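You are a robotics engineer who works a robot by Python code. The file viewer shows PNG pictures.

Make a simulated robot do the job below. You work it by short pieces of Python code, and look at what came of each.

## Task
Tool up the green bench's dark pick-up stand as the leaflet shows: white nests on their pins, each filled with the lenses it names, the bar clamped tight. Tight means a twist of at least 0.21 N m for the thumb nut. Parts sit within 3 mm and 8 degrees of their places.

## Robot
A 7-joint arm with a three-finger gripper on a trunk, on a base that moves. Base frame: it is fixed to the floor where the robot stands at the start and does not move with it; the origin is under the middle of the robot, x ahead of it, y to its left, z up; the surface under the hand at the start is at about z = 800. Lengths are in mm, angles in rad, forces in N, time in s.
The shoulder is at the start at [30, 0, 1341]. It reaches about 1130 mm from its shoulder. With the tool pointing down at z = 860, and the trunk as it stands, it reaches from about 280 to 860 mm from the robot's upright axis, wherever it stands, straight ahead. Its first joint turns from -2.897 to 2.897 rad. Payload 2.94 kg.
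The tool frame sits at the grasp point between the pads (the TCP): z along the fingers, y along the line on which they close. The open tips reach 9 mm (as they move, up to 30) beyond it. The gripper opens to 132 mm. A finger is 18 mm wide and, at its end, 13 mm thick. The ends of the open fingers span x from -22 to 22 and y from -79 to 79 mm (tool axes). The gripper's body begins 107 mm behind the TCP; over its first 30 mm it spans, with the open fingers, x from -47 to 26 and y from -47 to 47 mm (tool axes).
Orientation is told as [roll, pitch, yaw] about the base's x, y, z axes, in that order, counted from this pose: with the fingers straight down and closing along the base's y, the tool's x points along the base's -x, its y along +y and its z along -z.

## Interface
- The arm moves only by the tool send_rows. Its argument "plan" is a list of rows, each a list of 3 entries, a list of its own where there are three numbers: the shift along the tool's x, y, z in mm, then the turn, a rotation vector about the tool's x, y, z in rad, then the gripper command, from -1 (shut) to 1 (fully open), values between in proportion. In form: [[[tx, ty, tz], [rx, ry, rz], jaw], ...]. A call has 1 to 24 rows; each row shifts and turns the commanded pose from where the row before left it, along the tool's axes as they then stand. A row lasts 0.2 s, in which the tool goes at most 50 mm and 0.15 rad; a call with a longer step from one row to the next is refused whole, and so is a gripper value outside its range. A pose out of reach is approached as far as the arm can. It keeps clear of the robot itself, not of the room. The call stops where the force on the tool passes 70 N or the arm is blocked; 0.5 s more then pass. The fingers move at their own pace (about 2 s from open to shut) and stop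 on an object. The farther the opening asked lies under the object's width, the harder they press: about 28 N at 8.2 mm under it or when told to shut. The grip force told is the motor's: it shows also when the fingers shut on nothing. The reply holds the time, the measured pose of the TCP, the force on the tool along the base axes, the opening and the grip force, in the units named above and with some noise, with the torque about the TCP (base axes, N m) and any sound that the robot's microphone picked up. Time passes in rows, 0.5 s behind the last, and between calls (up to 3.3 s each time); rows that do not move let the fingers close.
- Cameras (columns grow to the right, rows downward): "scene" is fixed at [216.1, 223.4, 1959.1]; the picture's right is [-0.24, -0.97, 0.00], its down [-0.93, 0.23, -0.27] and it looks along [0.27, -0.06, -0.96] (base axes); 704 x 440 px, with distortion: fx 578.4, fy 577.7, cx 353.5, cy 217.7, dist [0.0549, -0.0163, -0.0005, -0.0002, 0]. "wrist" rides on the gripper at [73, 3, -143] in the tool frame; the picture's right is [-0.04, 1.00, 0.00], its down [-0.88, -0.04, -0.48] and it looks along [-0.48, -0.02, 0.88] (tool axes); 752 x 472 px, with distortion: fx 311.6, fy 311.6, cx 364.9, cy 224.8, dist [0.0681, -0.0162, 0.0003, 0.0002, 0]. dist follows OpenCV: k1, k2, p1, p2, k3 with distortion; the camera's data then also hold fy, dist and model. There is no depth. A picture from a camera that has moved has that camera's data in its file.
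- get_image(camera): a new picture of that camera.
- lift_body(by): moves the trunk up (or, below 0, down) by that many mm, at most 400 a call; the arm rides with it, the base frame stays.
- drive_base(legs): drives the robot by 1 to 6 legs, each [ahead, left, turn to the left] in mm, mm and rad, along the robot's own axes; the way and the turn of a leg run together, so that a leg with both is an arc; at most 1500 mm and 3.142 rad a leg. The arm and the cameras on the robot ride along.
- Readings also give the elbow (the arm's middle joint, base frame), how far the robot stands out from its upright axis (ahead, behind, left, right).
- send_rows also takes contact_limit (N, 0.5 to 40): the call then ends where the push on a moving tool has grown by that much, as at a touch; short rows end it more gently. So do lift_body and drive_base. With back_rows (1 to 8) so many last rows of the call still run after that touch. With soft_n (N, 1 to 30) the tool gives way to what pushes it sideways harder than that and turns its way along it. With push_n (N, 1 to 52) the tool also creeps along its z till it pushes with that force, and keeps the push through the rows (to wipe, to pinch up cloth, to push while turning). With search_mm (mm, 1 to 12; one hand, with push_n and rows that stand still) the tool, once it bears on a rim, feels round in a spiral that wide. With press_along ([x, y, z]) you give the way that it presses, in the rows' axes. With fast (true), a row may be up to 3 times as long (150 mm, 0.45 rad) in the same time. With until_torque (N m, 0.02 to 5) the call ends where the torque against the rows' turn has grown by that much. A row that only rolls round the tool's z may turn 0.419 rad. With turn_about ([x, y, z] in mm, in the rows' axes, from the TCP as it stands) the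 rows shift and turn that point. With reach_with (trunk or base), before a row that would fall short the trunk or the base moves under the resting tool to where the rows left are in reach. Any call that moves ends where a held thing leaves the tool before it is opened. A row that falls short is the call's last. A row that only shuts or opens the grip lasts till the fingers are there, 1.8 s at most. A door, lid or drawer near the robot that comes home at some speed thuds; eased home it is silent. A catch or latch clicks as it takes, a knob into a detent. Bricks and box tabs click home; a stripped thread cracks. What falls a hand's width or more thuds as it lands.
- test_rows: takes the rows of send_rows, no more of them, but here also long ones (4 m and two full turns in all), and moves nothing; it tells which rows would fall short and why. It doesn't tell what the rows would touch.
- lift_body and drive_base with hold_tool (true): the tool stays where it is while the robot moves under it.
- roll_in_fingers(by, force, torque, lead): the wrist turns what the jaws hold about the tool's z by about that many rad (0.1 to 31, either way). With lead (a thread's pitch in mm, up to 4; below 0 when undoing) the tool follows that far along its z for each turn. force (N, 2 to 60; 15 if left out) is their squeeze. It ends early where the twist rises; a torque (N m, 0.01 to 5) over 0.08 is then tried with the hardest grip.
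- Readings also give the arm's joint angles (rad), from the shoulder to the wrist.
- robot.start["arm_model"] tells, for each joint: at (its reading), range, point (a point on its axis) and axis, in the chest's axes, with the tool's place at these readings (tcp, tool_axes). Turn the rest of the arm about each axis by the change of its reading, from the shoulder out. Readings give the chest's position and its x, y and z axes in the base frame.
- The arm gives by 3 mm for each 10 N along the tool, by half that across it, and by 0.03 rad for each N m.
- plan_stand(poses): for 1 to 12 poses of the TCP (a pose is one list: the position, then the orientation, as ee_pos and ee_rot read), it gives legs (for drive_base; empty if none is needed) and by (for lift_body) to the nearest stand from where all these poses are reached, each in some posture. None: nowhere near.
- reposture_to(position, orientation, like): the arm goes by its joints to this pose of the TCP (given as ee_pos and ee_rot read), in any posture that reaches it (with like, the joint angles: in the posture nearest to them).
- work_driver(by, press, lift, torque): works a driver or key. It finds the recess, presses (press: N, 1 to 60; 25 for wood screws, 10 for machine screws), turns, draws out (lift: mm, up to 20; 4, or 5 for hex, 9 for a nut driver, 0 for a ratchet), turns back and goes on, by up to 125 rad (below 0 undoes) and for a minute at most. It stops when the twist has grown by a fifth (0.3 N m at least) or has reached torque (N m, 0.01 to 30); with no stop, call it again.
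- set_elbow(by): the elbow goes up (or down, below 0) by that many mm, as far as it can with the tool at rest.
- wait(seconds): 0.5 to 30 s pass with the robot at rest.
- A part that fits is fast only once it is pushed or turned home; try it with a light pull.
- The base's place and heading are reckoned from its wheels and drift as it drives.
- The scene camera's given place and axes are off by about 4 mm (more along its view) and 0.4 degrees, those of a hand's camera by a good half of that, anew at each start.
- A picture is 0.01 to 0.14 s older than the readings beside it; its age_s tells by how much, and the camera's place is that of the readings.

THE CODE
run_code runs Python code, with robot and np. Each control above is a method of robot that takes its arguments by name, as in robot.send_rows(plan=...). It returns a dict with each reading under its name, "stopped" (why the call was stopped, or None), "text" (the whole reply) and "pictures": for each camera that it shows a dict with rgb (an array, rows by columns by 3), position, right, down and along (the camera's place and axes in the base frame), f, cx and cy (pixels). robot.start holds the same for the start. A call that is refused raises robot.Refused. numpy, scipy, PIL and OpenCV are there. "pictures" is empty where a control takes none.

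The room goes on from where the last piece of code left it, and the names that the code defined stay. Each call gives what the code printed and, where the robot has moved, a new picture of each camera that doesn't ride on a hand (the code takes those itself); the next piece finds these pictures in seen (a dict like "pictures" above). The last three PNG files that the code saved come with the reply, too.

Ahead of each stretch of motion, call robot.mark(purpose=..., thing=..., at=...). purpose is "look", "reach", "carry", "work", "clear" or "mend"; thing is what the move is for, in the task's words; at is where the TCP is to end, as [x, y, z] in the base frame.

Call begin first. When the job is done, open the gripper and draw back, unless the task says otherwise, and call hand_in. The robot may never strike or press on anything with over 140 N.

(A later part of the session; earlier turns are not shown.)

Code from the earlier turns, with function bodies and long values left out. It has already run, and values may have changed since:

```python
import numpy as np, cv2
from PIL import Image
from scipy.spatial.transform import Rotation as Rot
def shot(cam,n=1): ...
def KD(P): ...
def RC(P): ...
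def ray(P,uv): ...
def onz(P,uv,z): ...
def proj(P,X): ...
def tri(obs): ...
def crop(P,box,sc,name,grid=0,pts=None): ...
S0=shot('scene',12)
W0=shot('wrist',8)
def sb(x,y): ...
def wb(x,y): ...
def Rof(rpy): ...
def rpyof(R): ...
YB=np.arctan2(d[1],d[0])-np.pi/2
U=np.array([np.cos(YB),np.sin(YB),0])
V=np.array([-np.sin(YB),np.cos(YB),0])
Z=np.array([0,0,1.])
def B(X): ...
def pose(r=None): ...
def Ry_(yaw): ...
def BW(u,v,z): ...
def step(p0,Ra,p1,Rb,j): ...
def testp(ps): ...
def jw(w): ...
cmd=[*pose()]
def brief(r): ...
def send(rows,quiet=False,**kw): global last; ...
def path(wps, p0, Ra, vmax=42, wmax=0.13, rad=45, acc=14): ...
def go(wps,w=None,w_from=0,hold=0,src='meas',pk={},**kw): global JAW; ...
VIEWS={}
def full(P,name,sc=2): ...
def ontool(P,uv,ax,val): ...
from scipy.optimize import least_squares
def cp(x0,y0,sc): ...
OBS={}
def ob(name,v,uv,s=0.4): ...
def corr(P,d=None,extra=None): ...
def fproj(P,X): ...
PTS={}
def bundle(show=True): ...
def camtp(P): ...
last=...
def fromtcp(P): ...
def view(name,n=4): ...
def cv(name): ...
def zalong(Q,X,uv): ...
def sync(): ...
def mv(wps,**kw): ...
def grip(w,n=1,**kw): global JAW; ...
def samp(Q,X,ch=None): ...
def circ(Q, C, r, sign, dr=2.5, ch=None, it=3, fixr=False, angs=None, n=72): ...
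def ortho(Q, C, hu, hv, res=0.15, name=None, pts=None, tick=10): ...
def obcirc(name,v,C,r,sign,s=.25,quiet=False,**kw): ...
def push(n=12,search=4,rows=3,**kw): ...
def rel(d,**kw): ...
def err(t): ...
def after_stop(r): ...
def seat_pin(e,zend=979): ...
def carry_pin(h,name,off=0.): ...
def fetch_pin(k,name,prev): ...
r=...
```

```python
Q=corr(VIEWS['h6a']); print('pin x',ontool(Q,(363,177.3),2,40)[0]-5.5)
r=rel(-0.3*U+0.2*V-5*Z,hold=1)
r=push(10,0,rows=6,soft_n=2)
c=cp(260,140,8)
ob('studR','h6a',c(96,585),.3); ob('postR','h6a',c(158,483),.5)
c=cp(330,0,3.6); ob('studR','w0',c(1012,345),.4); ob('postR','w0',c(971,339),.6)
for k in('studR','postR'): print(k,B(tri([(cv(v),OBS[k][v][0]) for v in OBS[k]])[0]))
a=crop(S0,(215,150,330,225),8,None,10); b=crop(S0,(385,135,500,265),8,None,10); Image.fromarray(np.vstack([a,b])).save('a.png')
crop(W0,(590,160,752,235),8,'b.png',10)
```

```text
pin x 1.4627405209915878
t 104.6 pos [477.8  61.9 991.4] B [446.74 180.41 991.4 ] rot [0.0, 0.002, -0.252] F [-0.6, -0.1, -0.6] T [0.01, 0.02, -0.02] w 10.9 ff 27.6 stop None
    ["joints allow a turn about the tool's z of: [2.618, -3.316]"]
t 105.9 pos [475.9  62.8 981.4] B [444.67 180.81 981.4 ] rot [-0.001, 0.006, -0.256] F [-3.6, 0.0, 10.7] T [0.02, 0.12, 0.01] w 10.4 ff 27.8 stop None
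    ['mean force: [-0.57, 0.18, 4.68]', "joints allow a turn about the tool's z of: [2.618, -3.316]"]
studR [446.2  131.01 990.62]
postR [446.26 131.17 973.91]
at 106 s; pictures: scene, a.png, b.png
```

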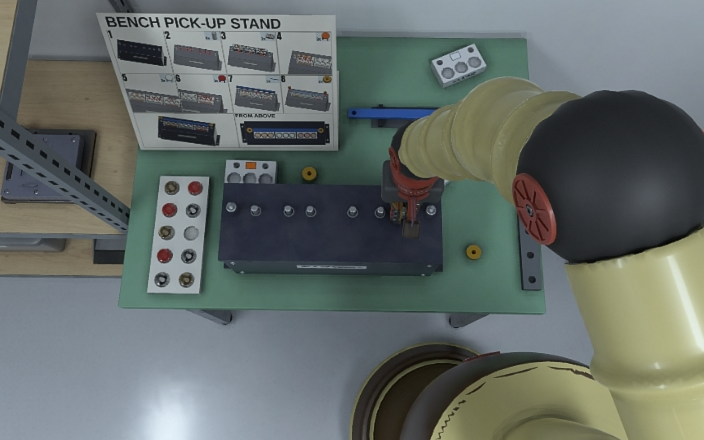

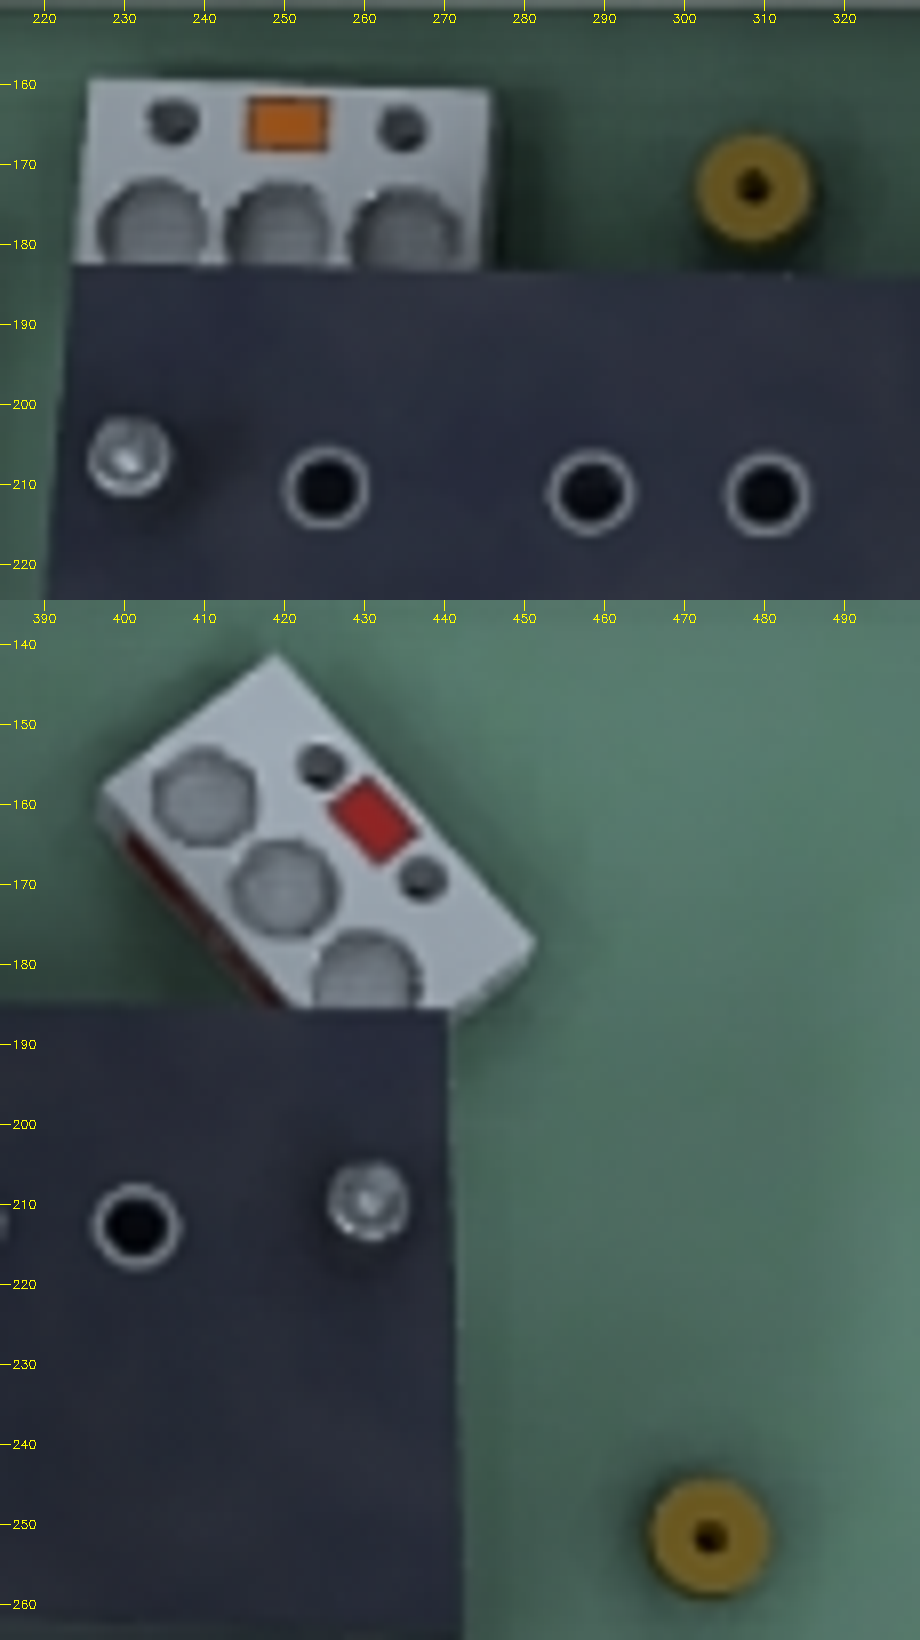

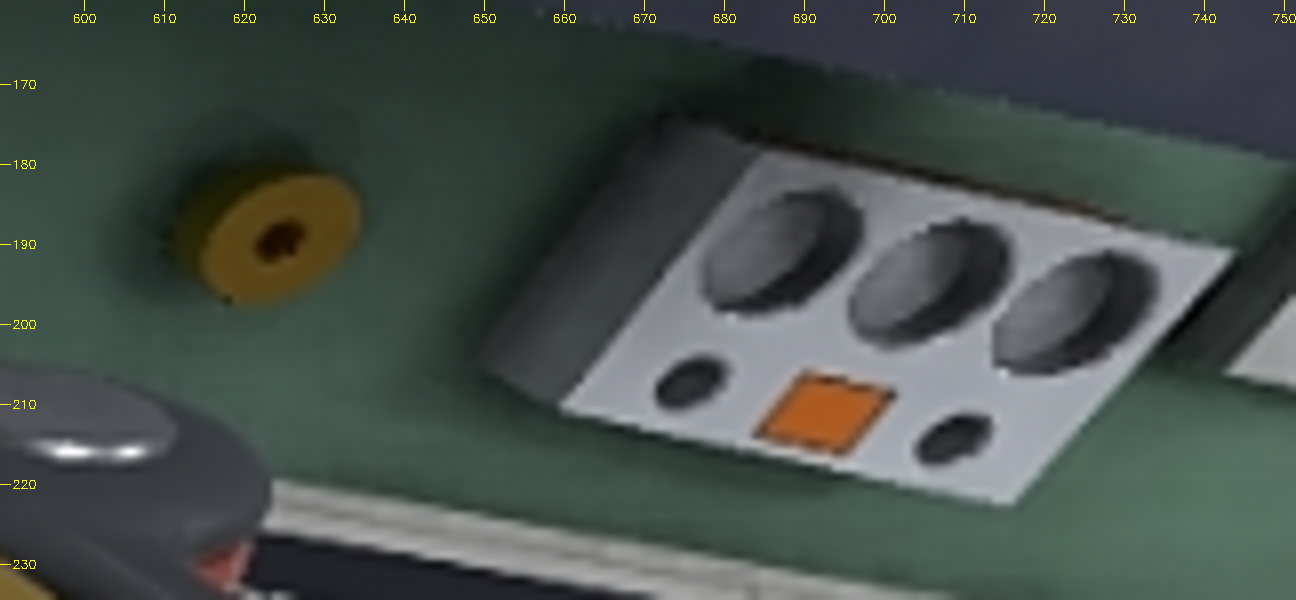

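```python
c=cp(215,150,8)
for k,p in {'ambh1':(173,122),'ambh2':(402,129),'amblab':(288,124),'ambc1':(90,79),'ambc2':(490,89),'nutL':(754,187)}.items(): ob(k,'s0',c(*p),.3)
c=cp(590,160,8)
for k,p in {'ambh1':(953,439),'ambh2':(691,382),'amblab':(827,413),'ambc1':(1015,505),'ambc2':(559,409),'nutL':(280,240)}.items(): ob(k,'w0',c(*p),.3)
bundle(['h','amb','red','clr','nut','stud','post'])
rc=np.mean([PTS['redc%d'%i] for i in(1,2,3,4)],0); d=PTS['redc1']+PTS['redc3']-PTS['redc2']-PTS['redc4']; yred=np.arctan2(d[1],d[0]); print(rc,B(rc),yred)
def release(w,name,up=48):
    sync(); cmd[0][2]-=0.15*max(0,last['force'][2]); p=cmd[0].copy()
    robot.mark(purpose='clear',thing=name,at=[*p[:2],p[2]+up]); grip(w,quiet=True); return p
p=release(23,'sixth pin')
robot.mark(purpose='reach',thing='red nest',at=[*rc[:2],833])
r=mv([(p+[0,0,52],None),(BW(510,165,1040),Ry_(0.05)),([*rc[:2],1010],Ry_(yred)),([*rc[:2],900],None)],w=78,w_from=4,hold=2,pk=dict(acc=11))
P=view('reda'); full(P,'a.png')
```

```text
scene [ 4.1  -0.1  -0.75] [-4.41  2.75 -4.32] wrist [ 1.06 -0.74 -0.72] [-3.93 -1.52 -0.53] sd [0.55 1.09 1.93] [1.63 1.03 0.94] tipz 5.9
h1a rms 0.29 worst clrlab 0.69 [-0.5 -0.1  0.2 -0.1 -0.2  0. ]
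h1b rms 0.05 worst h2 0.06 [ 0.2 -0.1 -0.   0.1  0.1 -0. ]
h1e rms 0.05 worst h3 0.06 [-0.5  0.3 -0.1 -0.4 -0.7 -0.2]
h2a rms 0.04 worst h5 0.05 [-0.1  0.3 -0.1 -0.3 -0.2 -0.2]
h3a rms 0.11 worst h6 0.14 [ 0.2 -0.2 -0.2  0.2 -0.1  0. ]
h4a rms 0.14 worst h6 0.18 [ 0.7 -0.3  0.3  0.3  0.9  0.2]
h5a rms 0.09 worst h6 0.09 [ 0.4  0.4  0.1 -0.5  0.5 -0. ]
h6a rms 0.04 worst studR 0.06 [-0.1 -0.3 -0.1  0.3 -0.2  0.1]
p1a rms 0.22 worst redc3 0.32 [-0.1 -0.2  0.4  0.2 -0.8  0.1]
p1b rms 0.29 worst redc2 0.45 [-0.1  0.  -0.1  0.3  0.   0.2]
p2a rms 0.03 worst pin2 0.04 [-0.2 -0.1  0.   0.1 -0.2 -0. ]
s0 rms 0.27 worst standFL 0.97 
w0 rms 0.15 worst standcorner 0.39 [ 0.2  0.4 -0.3 -1.   0.5 -0.1]
nutR [399.73 -78.17 813.96] B [406.53  25.18 813.96] sd [0.93 0.81 2.86]
nutL [642.23 208.98 814.65] B [568.76 364.21 814.65] sd [1.   0.87 2.44]
h6 [477.21  62.47 950.03] B [446.02 180.82 950.03] sd [0.74 0.58 2.13]
h5 [487.15 101.22 950.03] B [445.87 220.82 950.03] sd [0.73 0.57 2.13]
h4 [499.55 149.64 950.04] B [445.65 270.8  950.04] sd [0.74 0.56 2.14]
redlab [602.25 -44.78 824.38] B [594.07 108.57 824.38] sd [0.82 0.61 2.2 ]
amblab [683.34 323.69 824.52] B [579.6  485.59 824.52] sd [0.99 0.86 2.24]
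clrlab [ 831.21 -162.45  824.52] B [845.31  52.46 824.52] sd [1.08 0.77 2.24]
redh1 [620.08 -36.51 824.11] B [609.24 121.08 824.11] sd [0.83 0.62 2.21]
redh2 [583.74 -53.75 824.31] B [578.43  95.22 824.31] sd [0.82 0.63 2.22]
redc1 [653.9  -32.73 824.4 ] B [641.02 133.26 824.4 ] sd [0.85 0.63 2.21]
redc2 [560.15 -76.88 824.38] B [561.43  66.89 824.38] sd [0.81 0.62 2.22]
redc3 [628.92  21.93 823.73] B [603.06 179.85 823.73] sd [0.92 0.78 2.32]
clrh1 [ 824.03 -124.66  824.23] B [828.83  87.21 824.23] sd [1.07 0.75 2.24]
clrh2 [ 837.71 -199.35  824.36] B [860.9   18.39 824.36] sd [1.09 0.78 2.24]
clrc1 [ 832.89 -108.93  823.37] B [833.44 104.67 823.37] sd [1.51 0.76 2.81]
clrc2 [ 850.54 -211.04  825.72] B [876.27  10.31 825.72] sd [1.74 0.85 3.01]
redp1 [618.59  -3.75 823.76] B [599.53 152.39 823.76] sd [0.91 0.76 2.32]
redp2 [589.23 -17.57 823.49] B [574.61 131.62 823.49] sd [0.88 0.76 2.32]
clrp1 [ 795.73 -135.67  822.95] B [804.23  69.42 822.95] sd [1.48 0.76 2.84]
clrp2 [ 801.9  -167.55  822.96] B [818.23  40.13 822.96] sd [1.55 0.78 2.91]
clrp3 [ 808.43 -199.68  821.73] B [832.66  10.69 821.73] sd [1.64 0.82 3.  ]
redc4 [534.98 -22.91 824.4 ] B [523.46 112.77 824.4 ] sd [0.87 1.23 2.85]
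redp3 [559.5  -31.86 824.22] B [549.44 110.29 824.22] sd [0.97 1.32 3.04]
h1 [543.05 320.11 950.03] B [444.76 446.73 950.03] sd [0.78 0.58 2.14]
h2 [528.26 262.02 950.03] B [445.09 386.79 950.03] sd [0.75 0.56 2.14]
h3 [518.35 223.25 950.02] B [445.28 346.78 950.02] sd [0.75 0.55 2.14]
studR [464.78  14.03 990.15] B [446.21 130.81 990.15] sd [0.77 0.66 2.22]
postR [464.81  14.13 973.38] B [446.22 130.92 973.38] sd [0.8  0.7  2.28]
ambh1 [691.11 352.34 823.9 ] B [579.89 515.26 823.9 ] sd [1.06 1.01 2.45]
ambh2 [675.39 294.89 823.61] B [579.17 455.71 823.61] sd [1.03 0.95 2.43]
ambc1 [707.39 371.02 824.81] B [590.93 537.45 824.81] sd [1.08 1.04 2.45]
ambc2 [680.41 270.39 824.47] B [590.21 433.26 824.47] sd [1.04 0.93 2.44]
[594.49 -27.65 824.23] [582.24 123.19 824.23] 0.4427055494192616
t 110.6 pos [594.9 -27.7 900.5] B [582.65 123.25 900.5 ] rot [-0.004, -0.008, 0.445] F [0.2, -0.2, 0.6] T [-0.06, -0.02, -0.02] w 77.8 ff 0.1 stop None
    ['mean force: [0.15, 0.14, 0.08]', "joints allow a turn about the tool's z of: [3.491, -2.443]"]
at 111 s; pictures: scene, a.png
```

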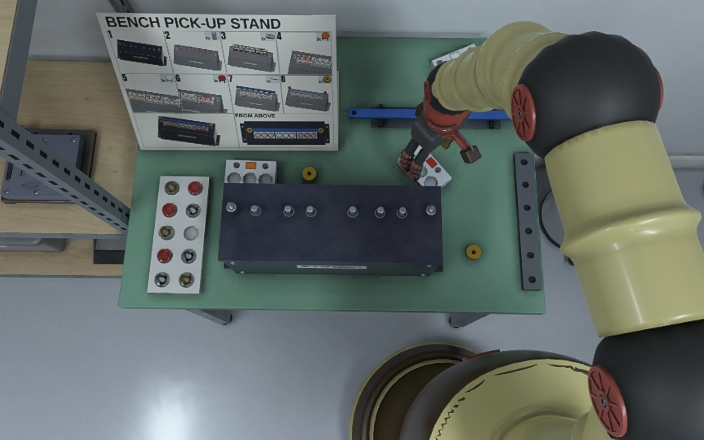

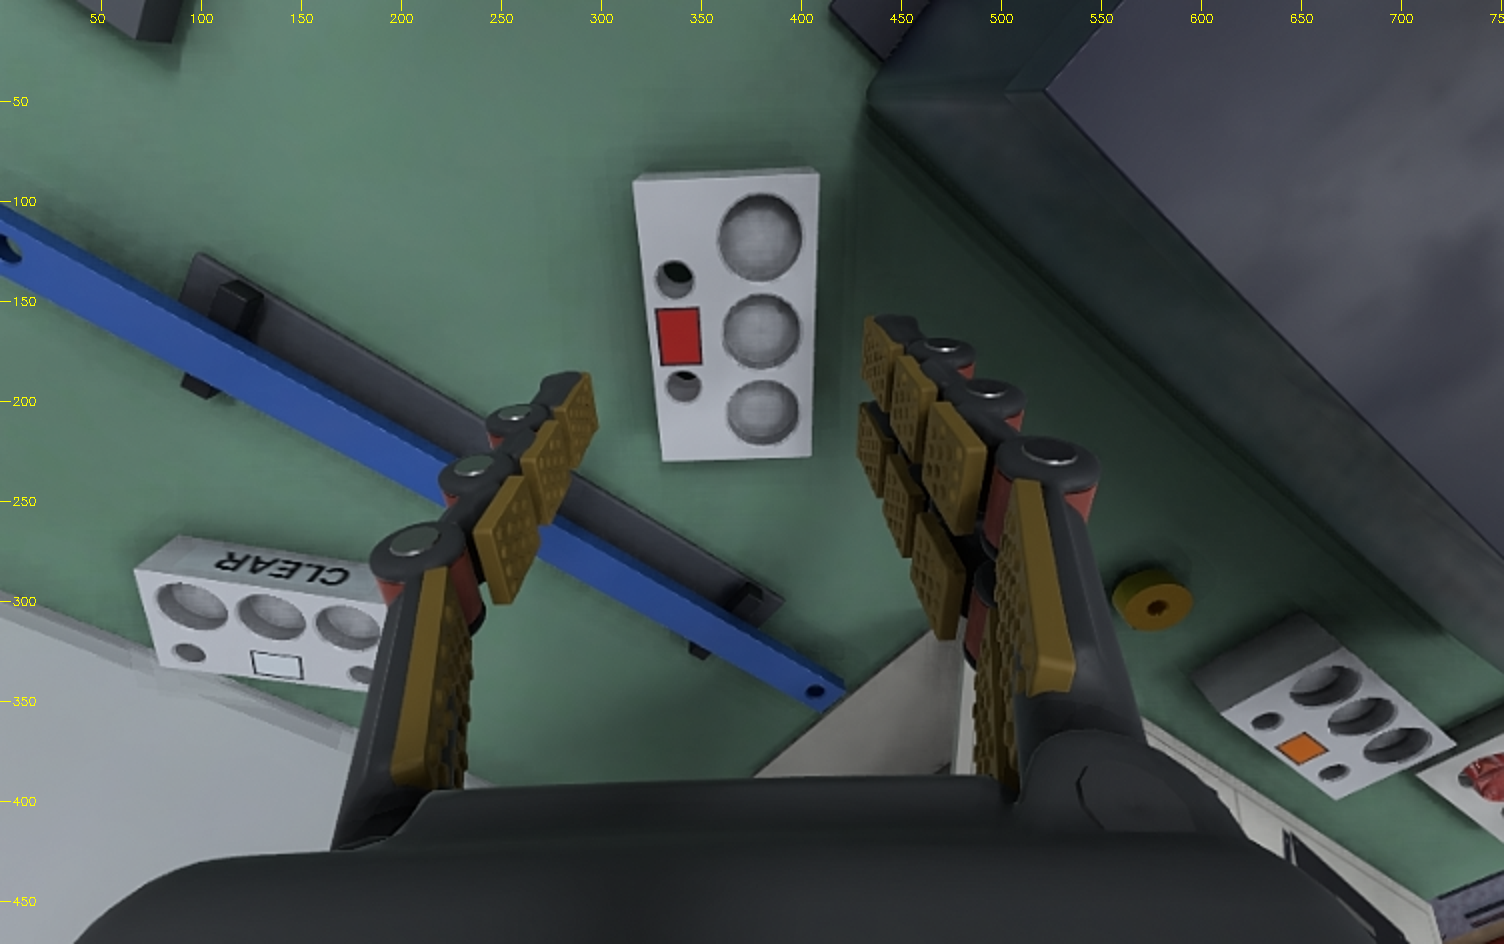

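```python
for k,p in {'redc2':(634,181),'redc4':(819,172),'redc1':(663,461),'redc3':(811,456),'redlab':(679,336),'standcorner':(1043,91),'barL':(815,691),'nutL':(1157,607),'amblab':(1302,748),'ambh2':(1266,721),'ambh1':(1334,772),'clrlab':(277,665),'clrh2':(189,653)}.items(): ob(k,'reda',wb(*p),.45)
Q=cv('reda')
for k,r0 in(('redp1',14),('redp2',14),('redp3',14),('redh1',6.8),('redh2',6.8)): obcirc(k,'reda',[*PTS[k][:2],824.3],r0,1,dr=1.8,s=.3)
bundle(['red','h1','h6','amb','nut','bar','clr'])
Q=cv('reda')
for uv,x in [((588,374),9),((868,318),22),((371,565),9),((1099,465),22),((440,480),9),((487,425),9)]: print(ontool(Q,wb(*uv),0,x))
ortho(Q,rc,70,70,.14,'a.png')
```

```text
redp1 reda [598.61 152.37 824.3 ] 14.07 65
redp2 reda [573.79 131.57 824.3 ] 14.08 61
redp3 reda [549.01 111.01 824.3 ] 13.96 69
redh1 reda [608.26 121.53 824.3 ] 6.4 59
redh2 reda [577.6   95.85 824.3 ] 6.46 63
scene [ 3.45 -0.82 -0.53] [-5.52  3.62 -4.51] wrist [ 0.84 -0.91 -0.76] [-2.69 -1.96 -0.8 ] sd [0.49 1.07 1.91] [1.43 0.93 0.89] tipz 6.5
h1a rms 0.27 worst clrlab 0.56 [-0.5 -0.2  0.2 -0.4 -0.4  0.1]
h1b rms 0.04 worst h2 0.05 [ 0.2 -0.1 -0.   0.2  0.1  0. ]
h1e rms 0.05 worst h3 0.06 [-0.5  0.3 -0.  -0.4 -0.7 -0.1]
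h2a rms 0.04 worst h5 0.04 [-0.1  0.3 -0.1 -0.3 -0.3 -0.2]
h3a rms 0.10 worst h6 0.13 [ 0.2 -0.2 -0.2  0.3 -0.1  0.1]
h4a rms 0.14 worst h6 0.18 [ 0.7 -0.3  0.3  0.4  0.9  0.2]
h5a rms 0.09 worst h6 0.09 [ 0.5  0.4  0.1 -0.5  0.5 -0. ]
h6a rms 0.04 worst studR 0.06 [-0.1 -0.3 -0.1  0.3 -0.2  0.1]
p1a rms 0.31 worst redc3 0.54 [ 0.  -0.2  0.3  0.3 -0.8 -0. ]
p1b rms 0.33 worst redc2 0.67 [-0.1 -0.1 -0.3  0.4  0.2  0. ]
p2a rms 0.03 worst pin2 0.04 [-0.2 -0.1 -0.   0.2 -0.2 -0. ]
reda rms 0.31 worst redc2 0.79 [-0.2  0.1  0.1  0.  -0.9 -0.2]
s0 rms 0.27 worst standFL 0.98 
w0 rms 0.25 worst standcorner 1.16 [ 0.1  0.5 -0.3 -1.1  1.3 -0. ]
nutR [399.1  -78.35 814.14] B [405.95  24.85 814.14] sd [0.81 0.76 2.86]
nutL [641.32 208.71 814.81] B [567.94 363.72 814.81] sd [0.78 0.8  2.32]
h6 [476.7   62.34 949.99] B [445.56 180.57 949.99] sd [0.6  0.52 2.13]
barR [ 662.92 -258.38  821.98] B [706.66 -82.82 821.98] sd [0.84 0.63 2.3 ]
redlab [601.5  -44.96 824.27] B [593.39 108.21 824.27] sd [0.65 0.53 2.19]
amblab [682.41 323.51 824.5 ] B [578.75 485.18 824.5 ] sd [0.81 0.81 2.23]
clrlab [ 830.42 -162.56  824.45] B [844.57  52.15 824.45] sd [0.93 0.65 2.22]
redh1 [619.36 -36.63 824.  ] B [608.57 120.78 824.  ] sd [0.66 0.53 2.2 ]
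redh2 [583.13 -53.77 824.14] B [577.83  95.05 824.14] sd [0.65 0.52 2.2 ]
redc1 [653.19 -32.79 824.23] B [640.34 133.03 824.23] sd [0.68 0.54 2.2 ]
redc2 [559.42 -76.8  824.1 ] B [560.71  66.78 824.1 ] sd [0.65 0.53 2.2 ]
redc3 [628.02  21.78 823.5 ] B [602.22 179.48 823.5 ] sd [0.74 0.65 2.28]
clrh1 [ 823.17 -124.75  824.11] B [828.02  86.92 824.11] sd [0.93 0.7  2.23]
clrh2 [ 836.86 -199.6   824.3 ] B [860.15  17.94 824.3 ] sd [0.93 0.68 2.22]
clrc1 [ 832.   -109.04  823.3 ] B [832.6  104.34 823.3 ] sd [1.41 0.71 2.79]
clrc2 [ 849.62 -211.09  825.67] B [875.39  10.04 825.67] sd [1.66 0.81 2.99]
redp1 [617.73  -4.24 824.05] B [598.83 151.71 824.05] sd [0.71 0.59 2.28]
redp2 [588.47 -18.09 823.94] B [574.01 130.93 823.94] sd [0.68 0.57 2.27]
clrp1 [ 794.87 -135.77  822.91] B [803.41  69.11 822.91] sd [1.38 0.71 2.82]
clrp2 [ 801.02 -167.62  822.94] B [817.4   39.84 822.94] sd [1.46 0.73 2.9 ]
clrp3 [ 807.54 -199.74  821.72] B [831.81  10.4  821.72] sd [1.55 0.78 2.98]
barL [751.39  85.84 821.45] B [705.44 272.58 821.45] sd [0.83 0.66 2.27]
redc4 [533.97 -23.17 824.53] B [522.55 112.26 824.53] sd [0.66 0.66 2.34]
redp3 [559.17 -31.79 823.93] B [549.11 110.28 823.93] sd [0.66 0.57 2.29]
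h1 [542.51 319.92 949.99] B [444.28 446.41 949.99] sd [0.63 0.52 2.14]
ambh1 [690.03 351.84 824.32] B [578.98 514.51 824.32] sd [0.84 0.9  2.33]
ambh2 [674.57 294.54 823.84] B [578.47 455.16 823.84] sd [0.82 0.85 2.31]
ambc1 [706.47 370.65 824.93] B [590.14 536.86 824.93] sd [0.93 0.98 2.42]
ambc2 [679.55 270.1  824.56] B [589.45 432.77 824.56] sd [0.89 0.87 2.41]
[  9.   -39.81  24.03]
[22.   38.81 23.59]
[  9.   -58.51 -59.81]
[ 22.    58.41 -57.94]
[  9.   -58.43 -32.8 ]
[  9.   -57.68  -7.41]
at 111 s; pictures: a.png
```

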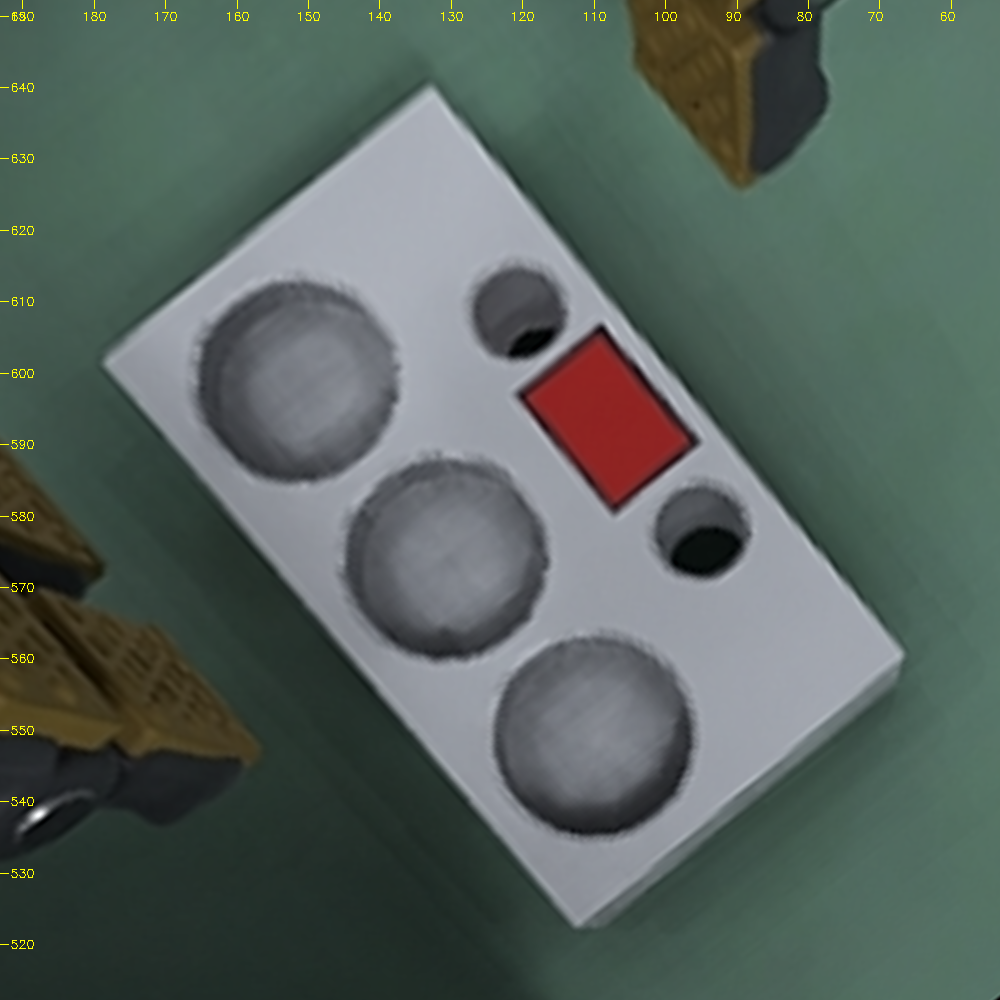

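```python
rc=np.mean([PTS['redc%d'%i] for i in(1,2,3,4)],0)
def descend_to(t,R=None,k=.6,**kw):
    # go to measured target t, taking up part of the present tracking error
    e=cmd[0]-pose()[0]
    return mv([(np.array(t)+e*np.array([k,k,1.0]),R)],**kw)
r=descend_to([*rc[:2],832],Rof([0.002,0.004,yred]),hold=1,pk=dict(acc=9,vmax=25))
r=grip(50,1)
P=view('redb'); crop(P,(250,40,480,290),4,'a.png',10)
```

```text
t 112.0 pos [593.9 -27.8 830.7] B [581.71 122.9  830.7 ] rot [-0.001, -0.001, 0.443] F [-0.8, 0.5, 0.0] T [-0.02, -0.01, 0.01] w 77.8 ff 0.2 stop None
    ["joints allow a turn about the tool's z of: [3.491, -2.443]"]
t 113.1 pos [595.4 -28.8 832. ] B [583.41 122.31 832.  ] rot [-0.001, 0.001, 0.443] F [0.0, 1.0, -0.1] T [-0.04, 0.07, 0.01] w 59.7 ff 27.1 stop None
    ['mean force: [0.01, 0.02, -0.08]', "joints allow a turn about the tool's z of: [3.491, -2.443]"]
at 113 s; pictures: scene, a.png
```

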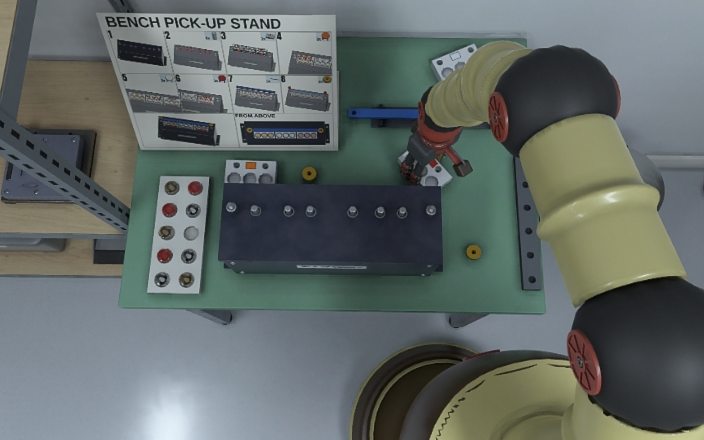

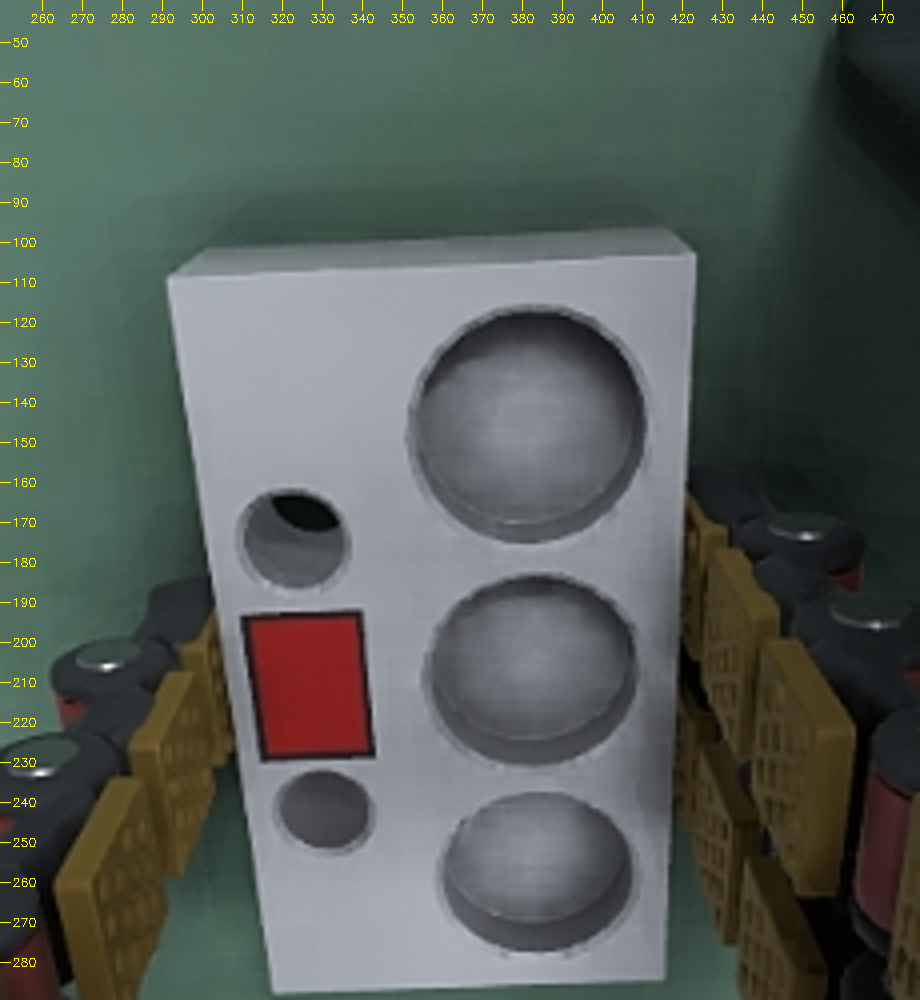

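```python
def toolcam(P):
    Q=corr(P); T=dict(Q); T['position']=P['tR'].T@(Q['position']-P['tp']); T['right'],T['down'],T['along']=(P['tR'].T@RC(Q)).T; return T
NC=np.array([[52,-30,0],[52,30,0],[-52,30,0],[-52,-30,0.]])
def nest_in_hand(P,uvs):
    T=toolcam(P)
    f=lambda x:np.r_[(fproj(T,Rot.from_rotvec(x[3:]).apply(NC)+x[:3])-np.array(uvs)).ravel()/.4,x[3:5]/.01]
    o=least_squares(f,[0,0,8,0,0,0]); print('nest in tool',o.x[:3],np.round(o.x[3:],4).tolist(),'res',np.abs(o.fun).max().round(2)); return o.x
c=cp(250,40,4); nx=nest_in_hand(VIEWS['redb'],[c(168,278),c(696,254),c(665,979),c(273,993)])
d=PTS['h1']-PTS['h6']; YS=np.arctan2(d[1],d[0]); print('stand yaw',YS,YB+np.pi/2)
def nest_target(ha,hb,nx):
    R=Rof([0.002,0.003,YS+nx[5]]); R_=Rof([0,0,YS+nx[5]]); mid=(PTS[ha]+PTS[hb])/2
    t=mid-R_@(np.r_[nx[:2],0]+Rot.from_rotvec([0,0,nx[5]]).apply([0,-18.5,0])); return t,R
t,R=nest_target('h5','h6',nx); print(B(t))
robot.mark(purpose='carry',thing='red nest',at=[*t[:2],982])
p=cmd[0].copy()
r=mv([(p+[0,0,50],None),(p+[0,0,205],Rof([0.002,0.003,0.9])),(t*[1,1,0]+[0,0,1040],R),([*t[:2],1010],None)],hold=2,pk=dict(acc=10,rad=40))
P=view('redc'); full(P,'a.png'); print('err',B(err([*t[:2],1010])))
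```

```text
nest in tool [ 0.69 -0.31  7.9 ] [0.0014, -0.0035, -0.0003] res 0.51
stand yaw 1.3206524482137496 1.3158129654781905
[426.67 201.16 950.  ]
t 116.6 pos [ 464.7   85.5 1007.1] B [ 428.11  199.95 1007.1 ] rot [-0.005, 0.003, 1.322] F [-0.9, -0.3, -2.0] T [0.0, 0.03, 0.0] w 59.7 ff 27.4 stop None
    ['mean force: [0.05, 0.17, -2.16]', "joints allow a turn about the tool's z of: [4.014, -1.745]"]
err [-1.44  1.21  2.9 ]
at 117 s; pictures: scene, a.png
```

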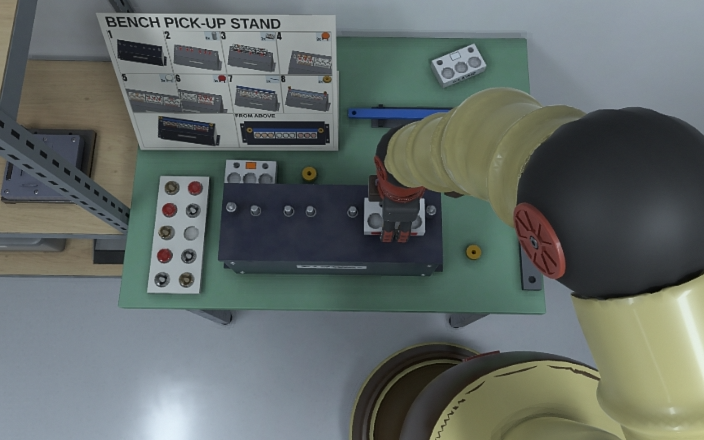

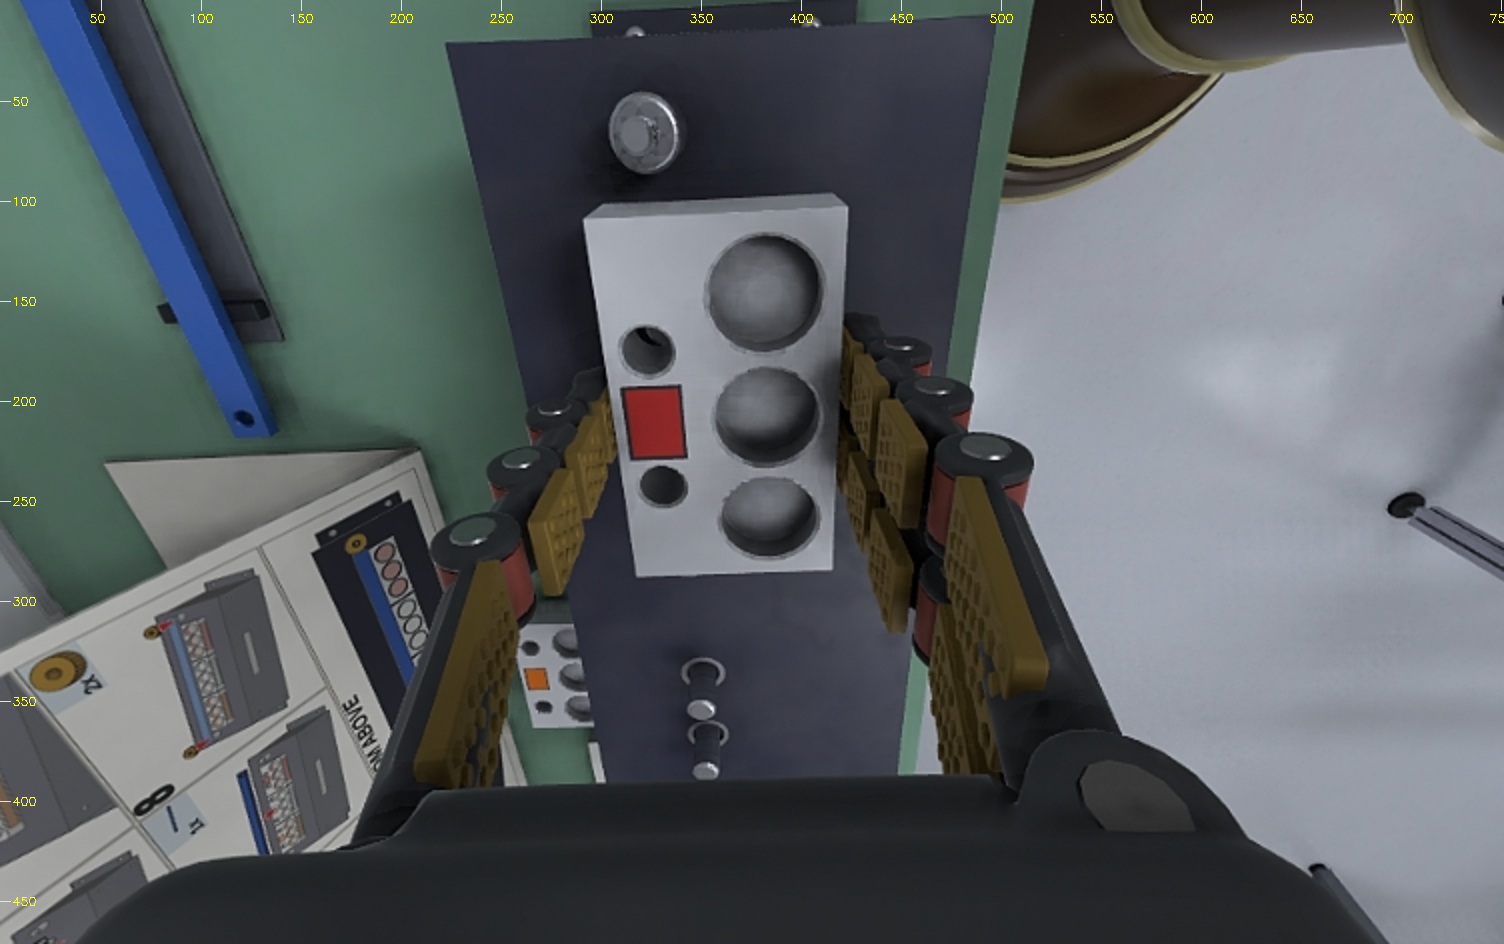

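```python
P=VIEWS['redc']
a=crop(P,(215,10,345,100),7,None,10,pts=proj(corr(P),[PTS['studR'],PTS['postR'],PTS['standcorner']]))
b=crop(P,(290,315,420,395),7,None,10,pts=proj(corr(P),[PTS['h2'],PTS['h3'],PTS['h2']+20*Z,PTS['h3']+20*Z]))
Image.fromarray(np.vstack([a,b])).save('a.png')
obcirc('postR','redc',PTS['postR'],10,-1,dr=1.8,s=.4)
```

```text
postR redc [446.89 131.6  973.36] 8.6 65
at 117 s; pictures: a.png
```

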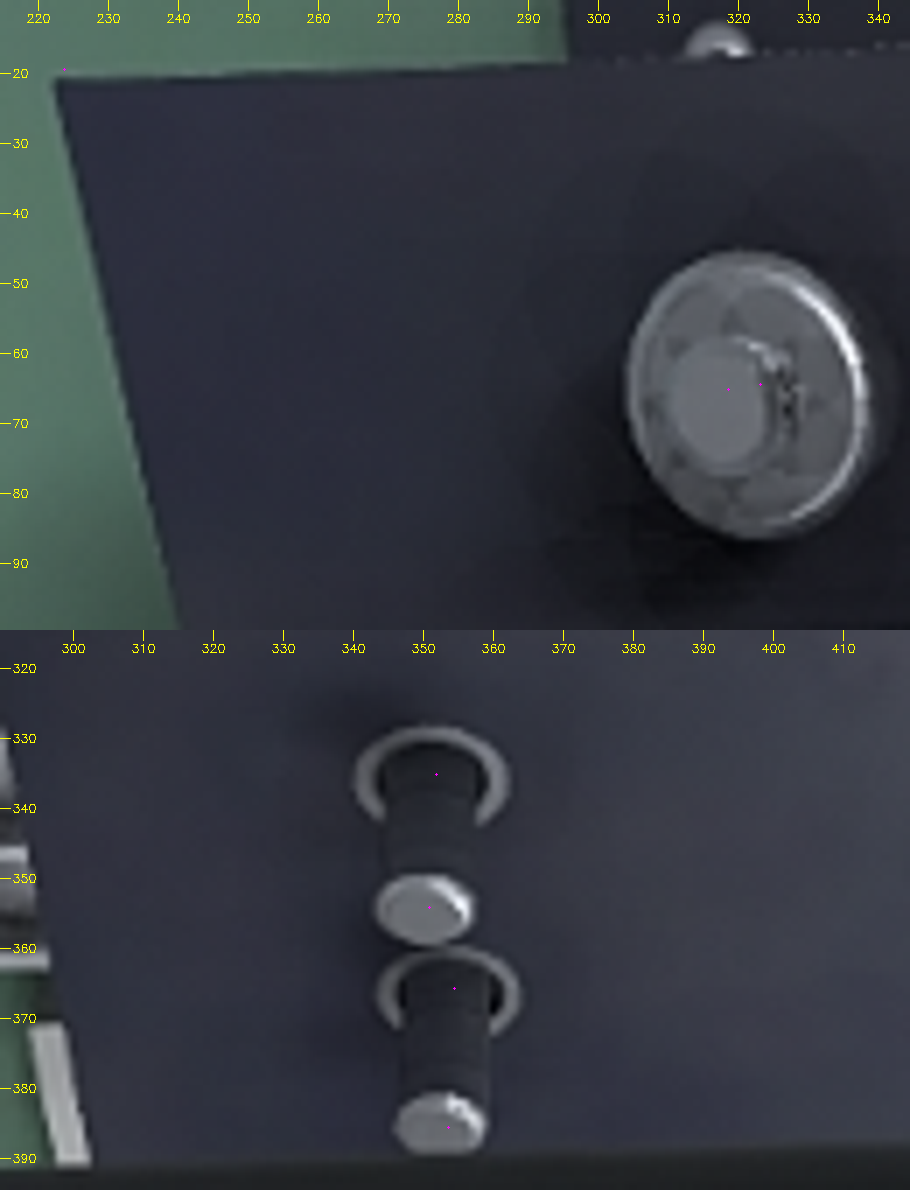

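```python
c=cp(215,10,7); ob('postR','redc',c(748,395),.3); ob('studR','redc',c(717,405),.4); ob('standcorner','redc',c(53,80),.4)
c=cp(290,315,7); ob('h3','redc',c(432,779-630),.3); ob('h2','redc',c(449,996-630),.3); ob('standFR','redc',wb(996,15),.5); ob('standFR','s0',sb(1165,850),.5)
r=rel(-0.6*U+1.7*V-3*Z,hold=1)
r=push(10,0,rows=9,soft_n=2)
P=view('redd'); crop(P,(200,0,500,300),3,'a.png',10)
```

```text
t 117.2 pos [ 463.6   87.9 1003.5] B [ 426.44  201.99 1003.5 ] rot [-0.005, 0.003, 1.322] F [0.1, 0.6, -2.2] T [-0.02, 0.01, 0.03] w 59.7 ff 27.5 stop None
    ["joints allow a turn about the tool's z of: [4.014, -1.745]"]
t 119.2 pos [465.1  87.5 981.2] B [427.99 201.98 981.2 ] rot [-0.003, 0.001, 1.322] F [-3.6, -0.1, 11.3] T [0.12, 0.37, 0.06] w 59.7 ff 26.9 stop None
    ['mean force: [-0.89, 1.25, -0.14]', "joints allow a turn about the tool's z of: [4.014, -1.92]"]
at 119 s; pictures: scene, a.png
```

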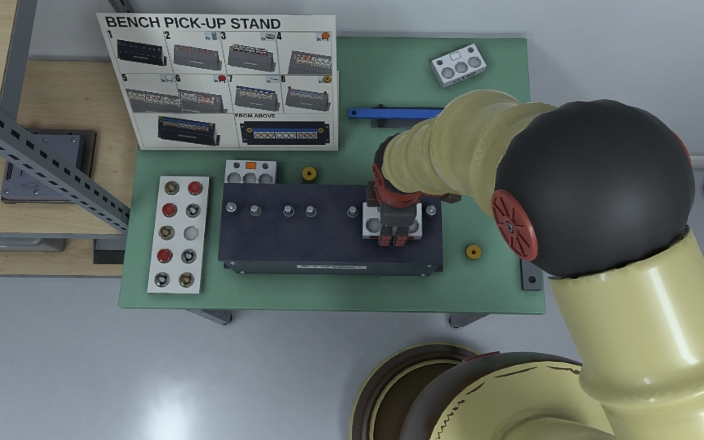

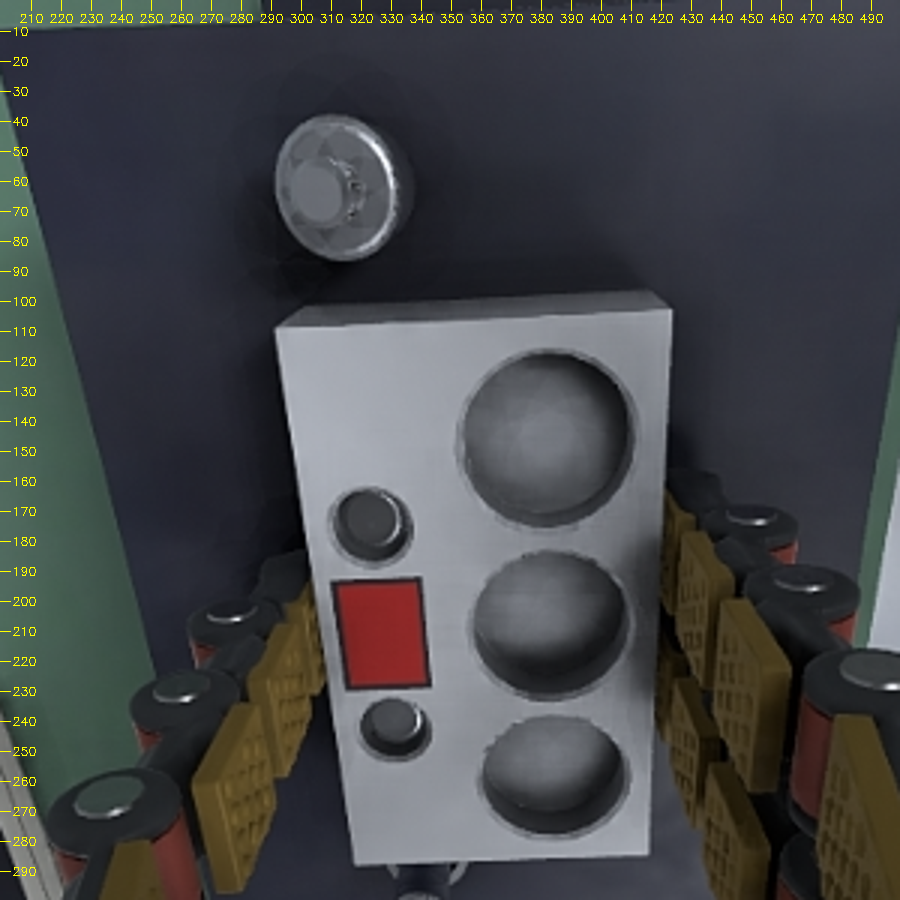

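```python
def nest_pose(h1,h2):
    d=PTS[h1]-PTS[h2]; y=np.arctan2(d[1],d[0]); f=np.array([-np.sin(y),np.cos(y),0]); return (PTS[h1]+PTS[h2])/2+18.5*f,y
nc,yc=nest_pose('clrh1','clrh2'); print(B(nc),yc)
p=release(76,'red nest')
robot.mark(purpose='reach',thing='clear nest',at=[*nc[:2],832])
r=mv([(p+[0,0,58],None),(BW(720,90,1015),Rof([0.002,0.002,yc-.1])),([*nc[:2],950],Rof([0.002,0.002,yc])),([*nc[:2],885],None)],hold=2,pk=dict(acc=11,rad=60))
P=view('clra'); full(P,'a.png')
Q=corr(P)
for k,r0 in(('clrp1',14),('clrp2',14),('clrp3',14),('clrh1',6.5),('clrh2',6.5)): obcirc(k,'clra',[*PTS[k][:2],824.2],r0,1,dr=2.5,s=.3)
```

```text
[827.32  44.62 824.2 ] 1.7516495130711183
t 126.1 pos [ 808.  -162.9  883.7] B [822.96  46.17 883.7 ] rot [-0.001, 0.005, 1.75] F [0.1, -0.1, -0.4] T [0.0, -0.05, -0.02] w 76.5 ff 0.0 stop None
    ['mean force: [-0.12, 0.01, -0.12]', "joints allow a turn about the tool's z of: [4.887, -1.047]"]
clrp1 clra [801.77  71.1  824.2 ] 14.07 57
clrp2 clra [815.45  41.69 824.2 ] 14.02 55
clrp3 clra [829.21  12.24 824.2 ] 14.02 65
clrh1 clra [826.43  88.81 824.2 ] 6.51 53
clrh2 clra [858.69  19.99 824.2 ] 6.37 57
at 126 s; pictures: scene, a.png
```

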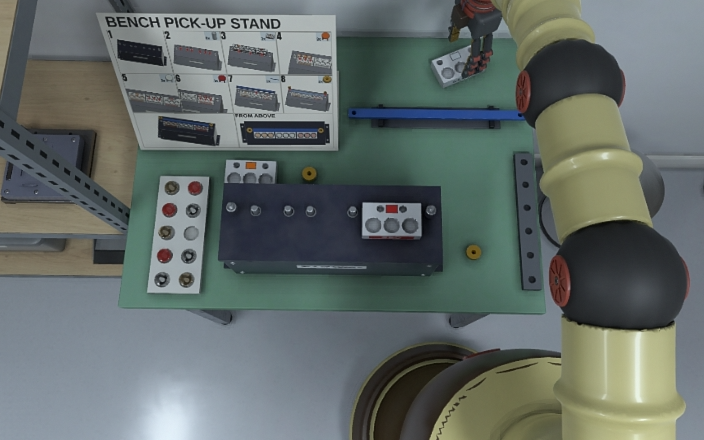

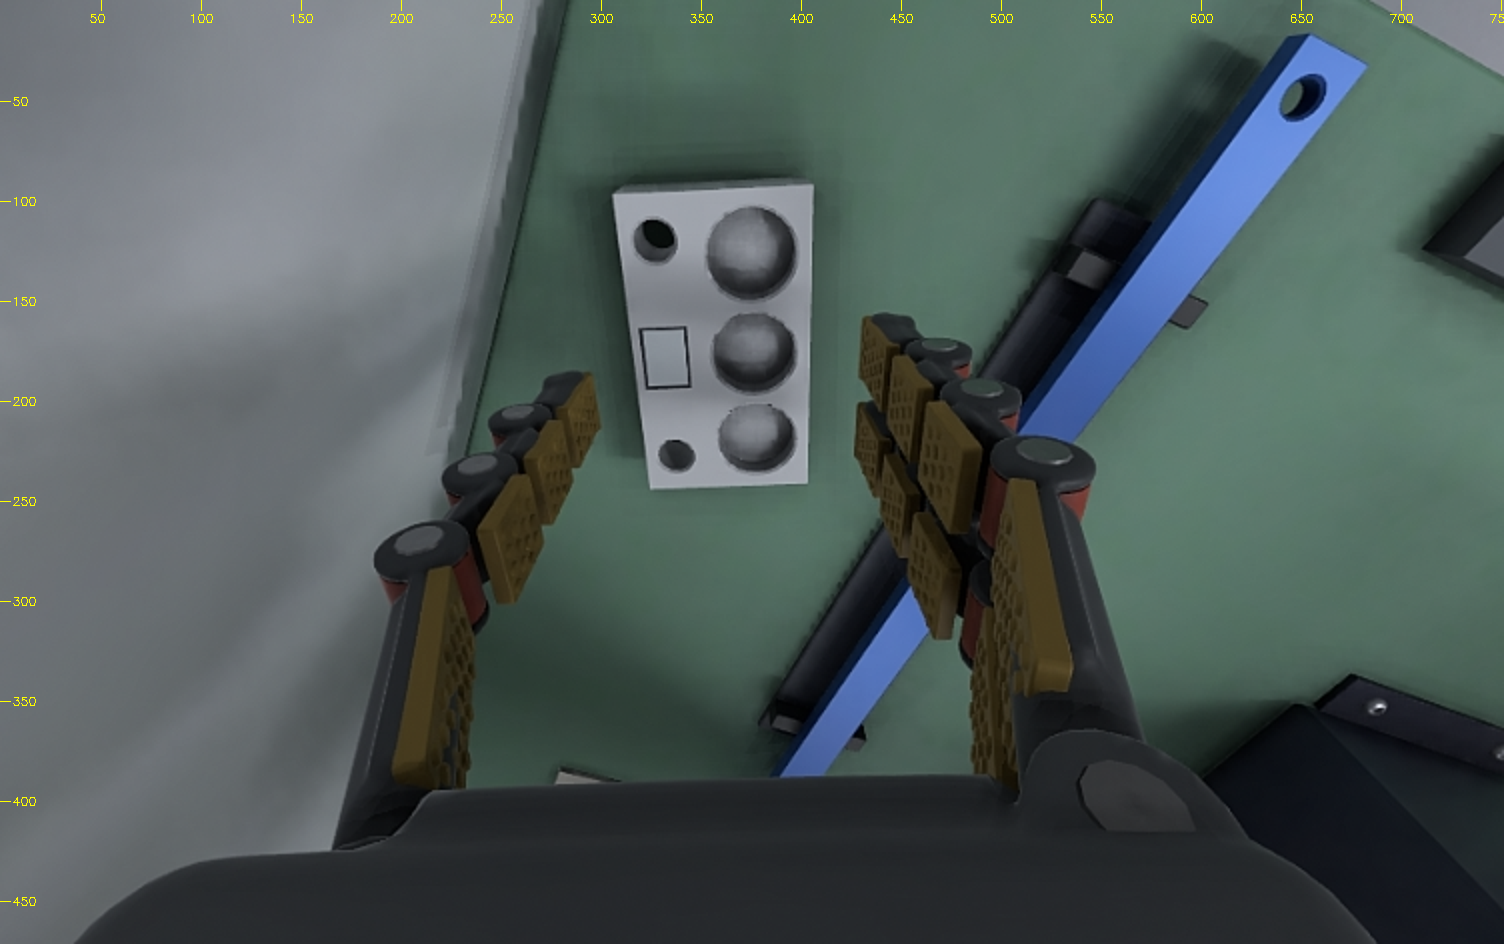

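```python
def nest_seen(v,h1,h2):
    Q=corr(VIEWS[v]); a=onz(Q,OBS[h1][v][0],824.2); b=onz(Q,OBS[h2][v][0],824.2); d=a-b; y=np.arctan2(d[1],d[0]); return (a+b)/2+18.5*np.array([-np.sin(y),np.cos(y),0]),y
nc,yc=nest_seen('clra','clrh1','clrh2'); print(B(nc),yc,last['joint angles'],last['chest position'])
ob('barR','clra',wb(1304,97),.4)
r=descend_to([*nc[:2],832],Rof([0.002,0.0,yc]),hold=1,pk=dict(acc=9,vmax=25))
r=grip(50,1)
P=view('clrb'); crop(P,(250,40,480,310),4,'a.png',10)
```

```text
[825.81  46.55 824.2 ] 1.7541264962875616 [0.208, 1.222, 0.361, 0.634, -0.003, 0.913, -1.957] [10.0, -0.6, 1340.0]
t 127.6 pos [ 811.8 -166.2  829.3] B [827.47  43.93 829.3 ] rot [-0.001, 0.003, 1.75] F [-0.4, 0.5, -0.6] T [0.0, -0.03, 0.04] w 76.5 ff 0.0 stop None
    ["joints allow a turn about the tool's z of: [4.887, -1.047]"]
t 128.7 pos [ 812.  -165.2  830.3] B [827.41  44.95 830.3 ] rot [0.0, 0.003, 1.75] F [-0.1, 0.2, -0.6] T [-0.09, -0.08, -0.06] w 59.6 ff 25.5 stop None
    ['mean force: [-0.13, 0.09, 0.22]', "joints allow a turn about the tool's z of: [4.887, -1.047]"]
at 129 s; pictures: scene, a.png
```

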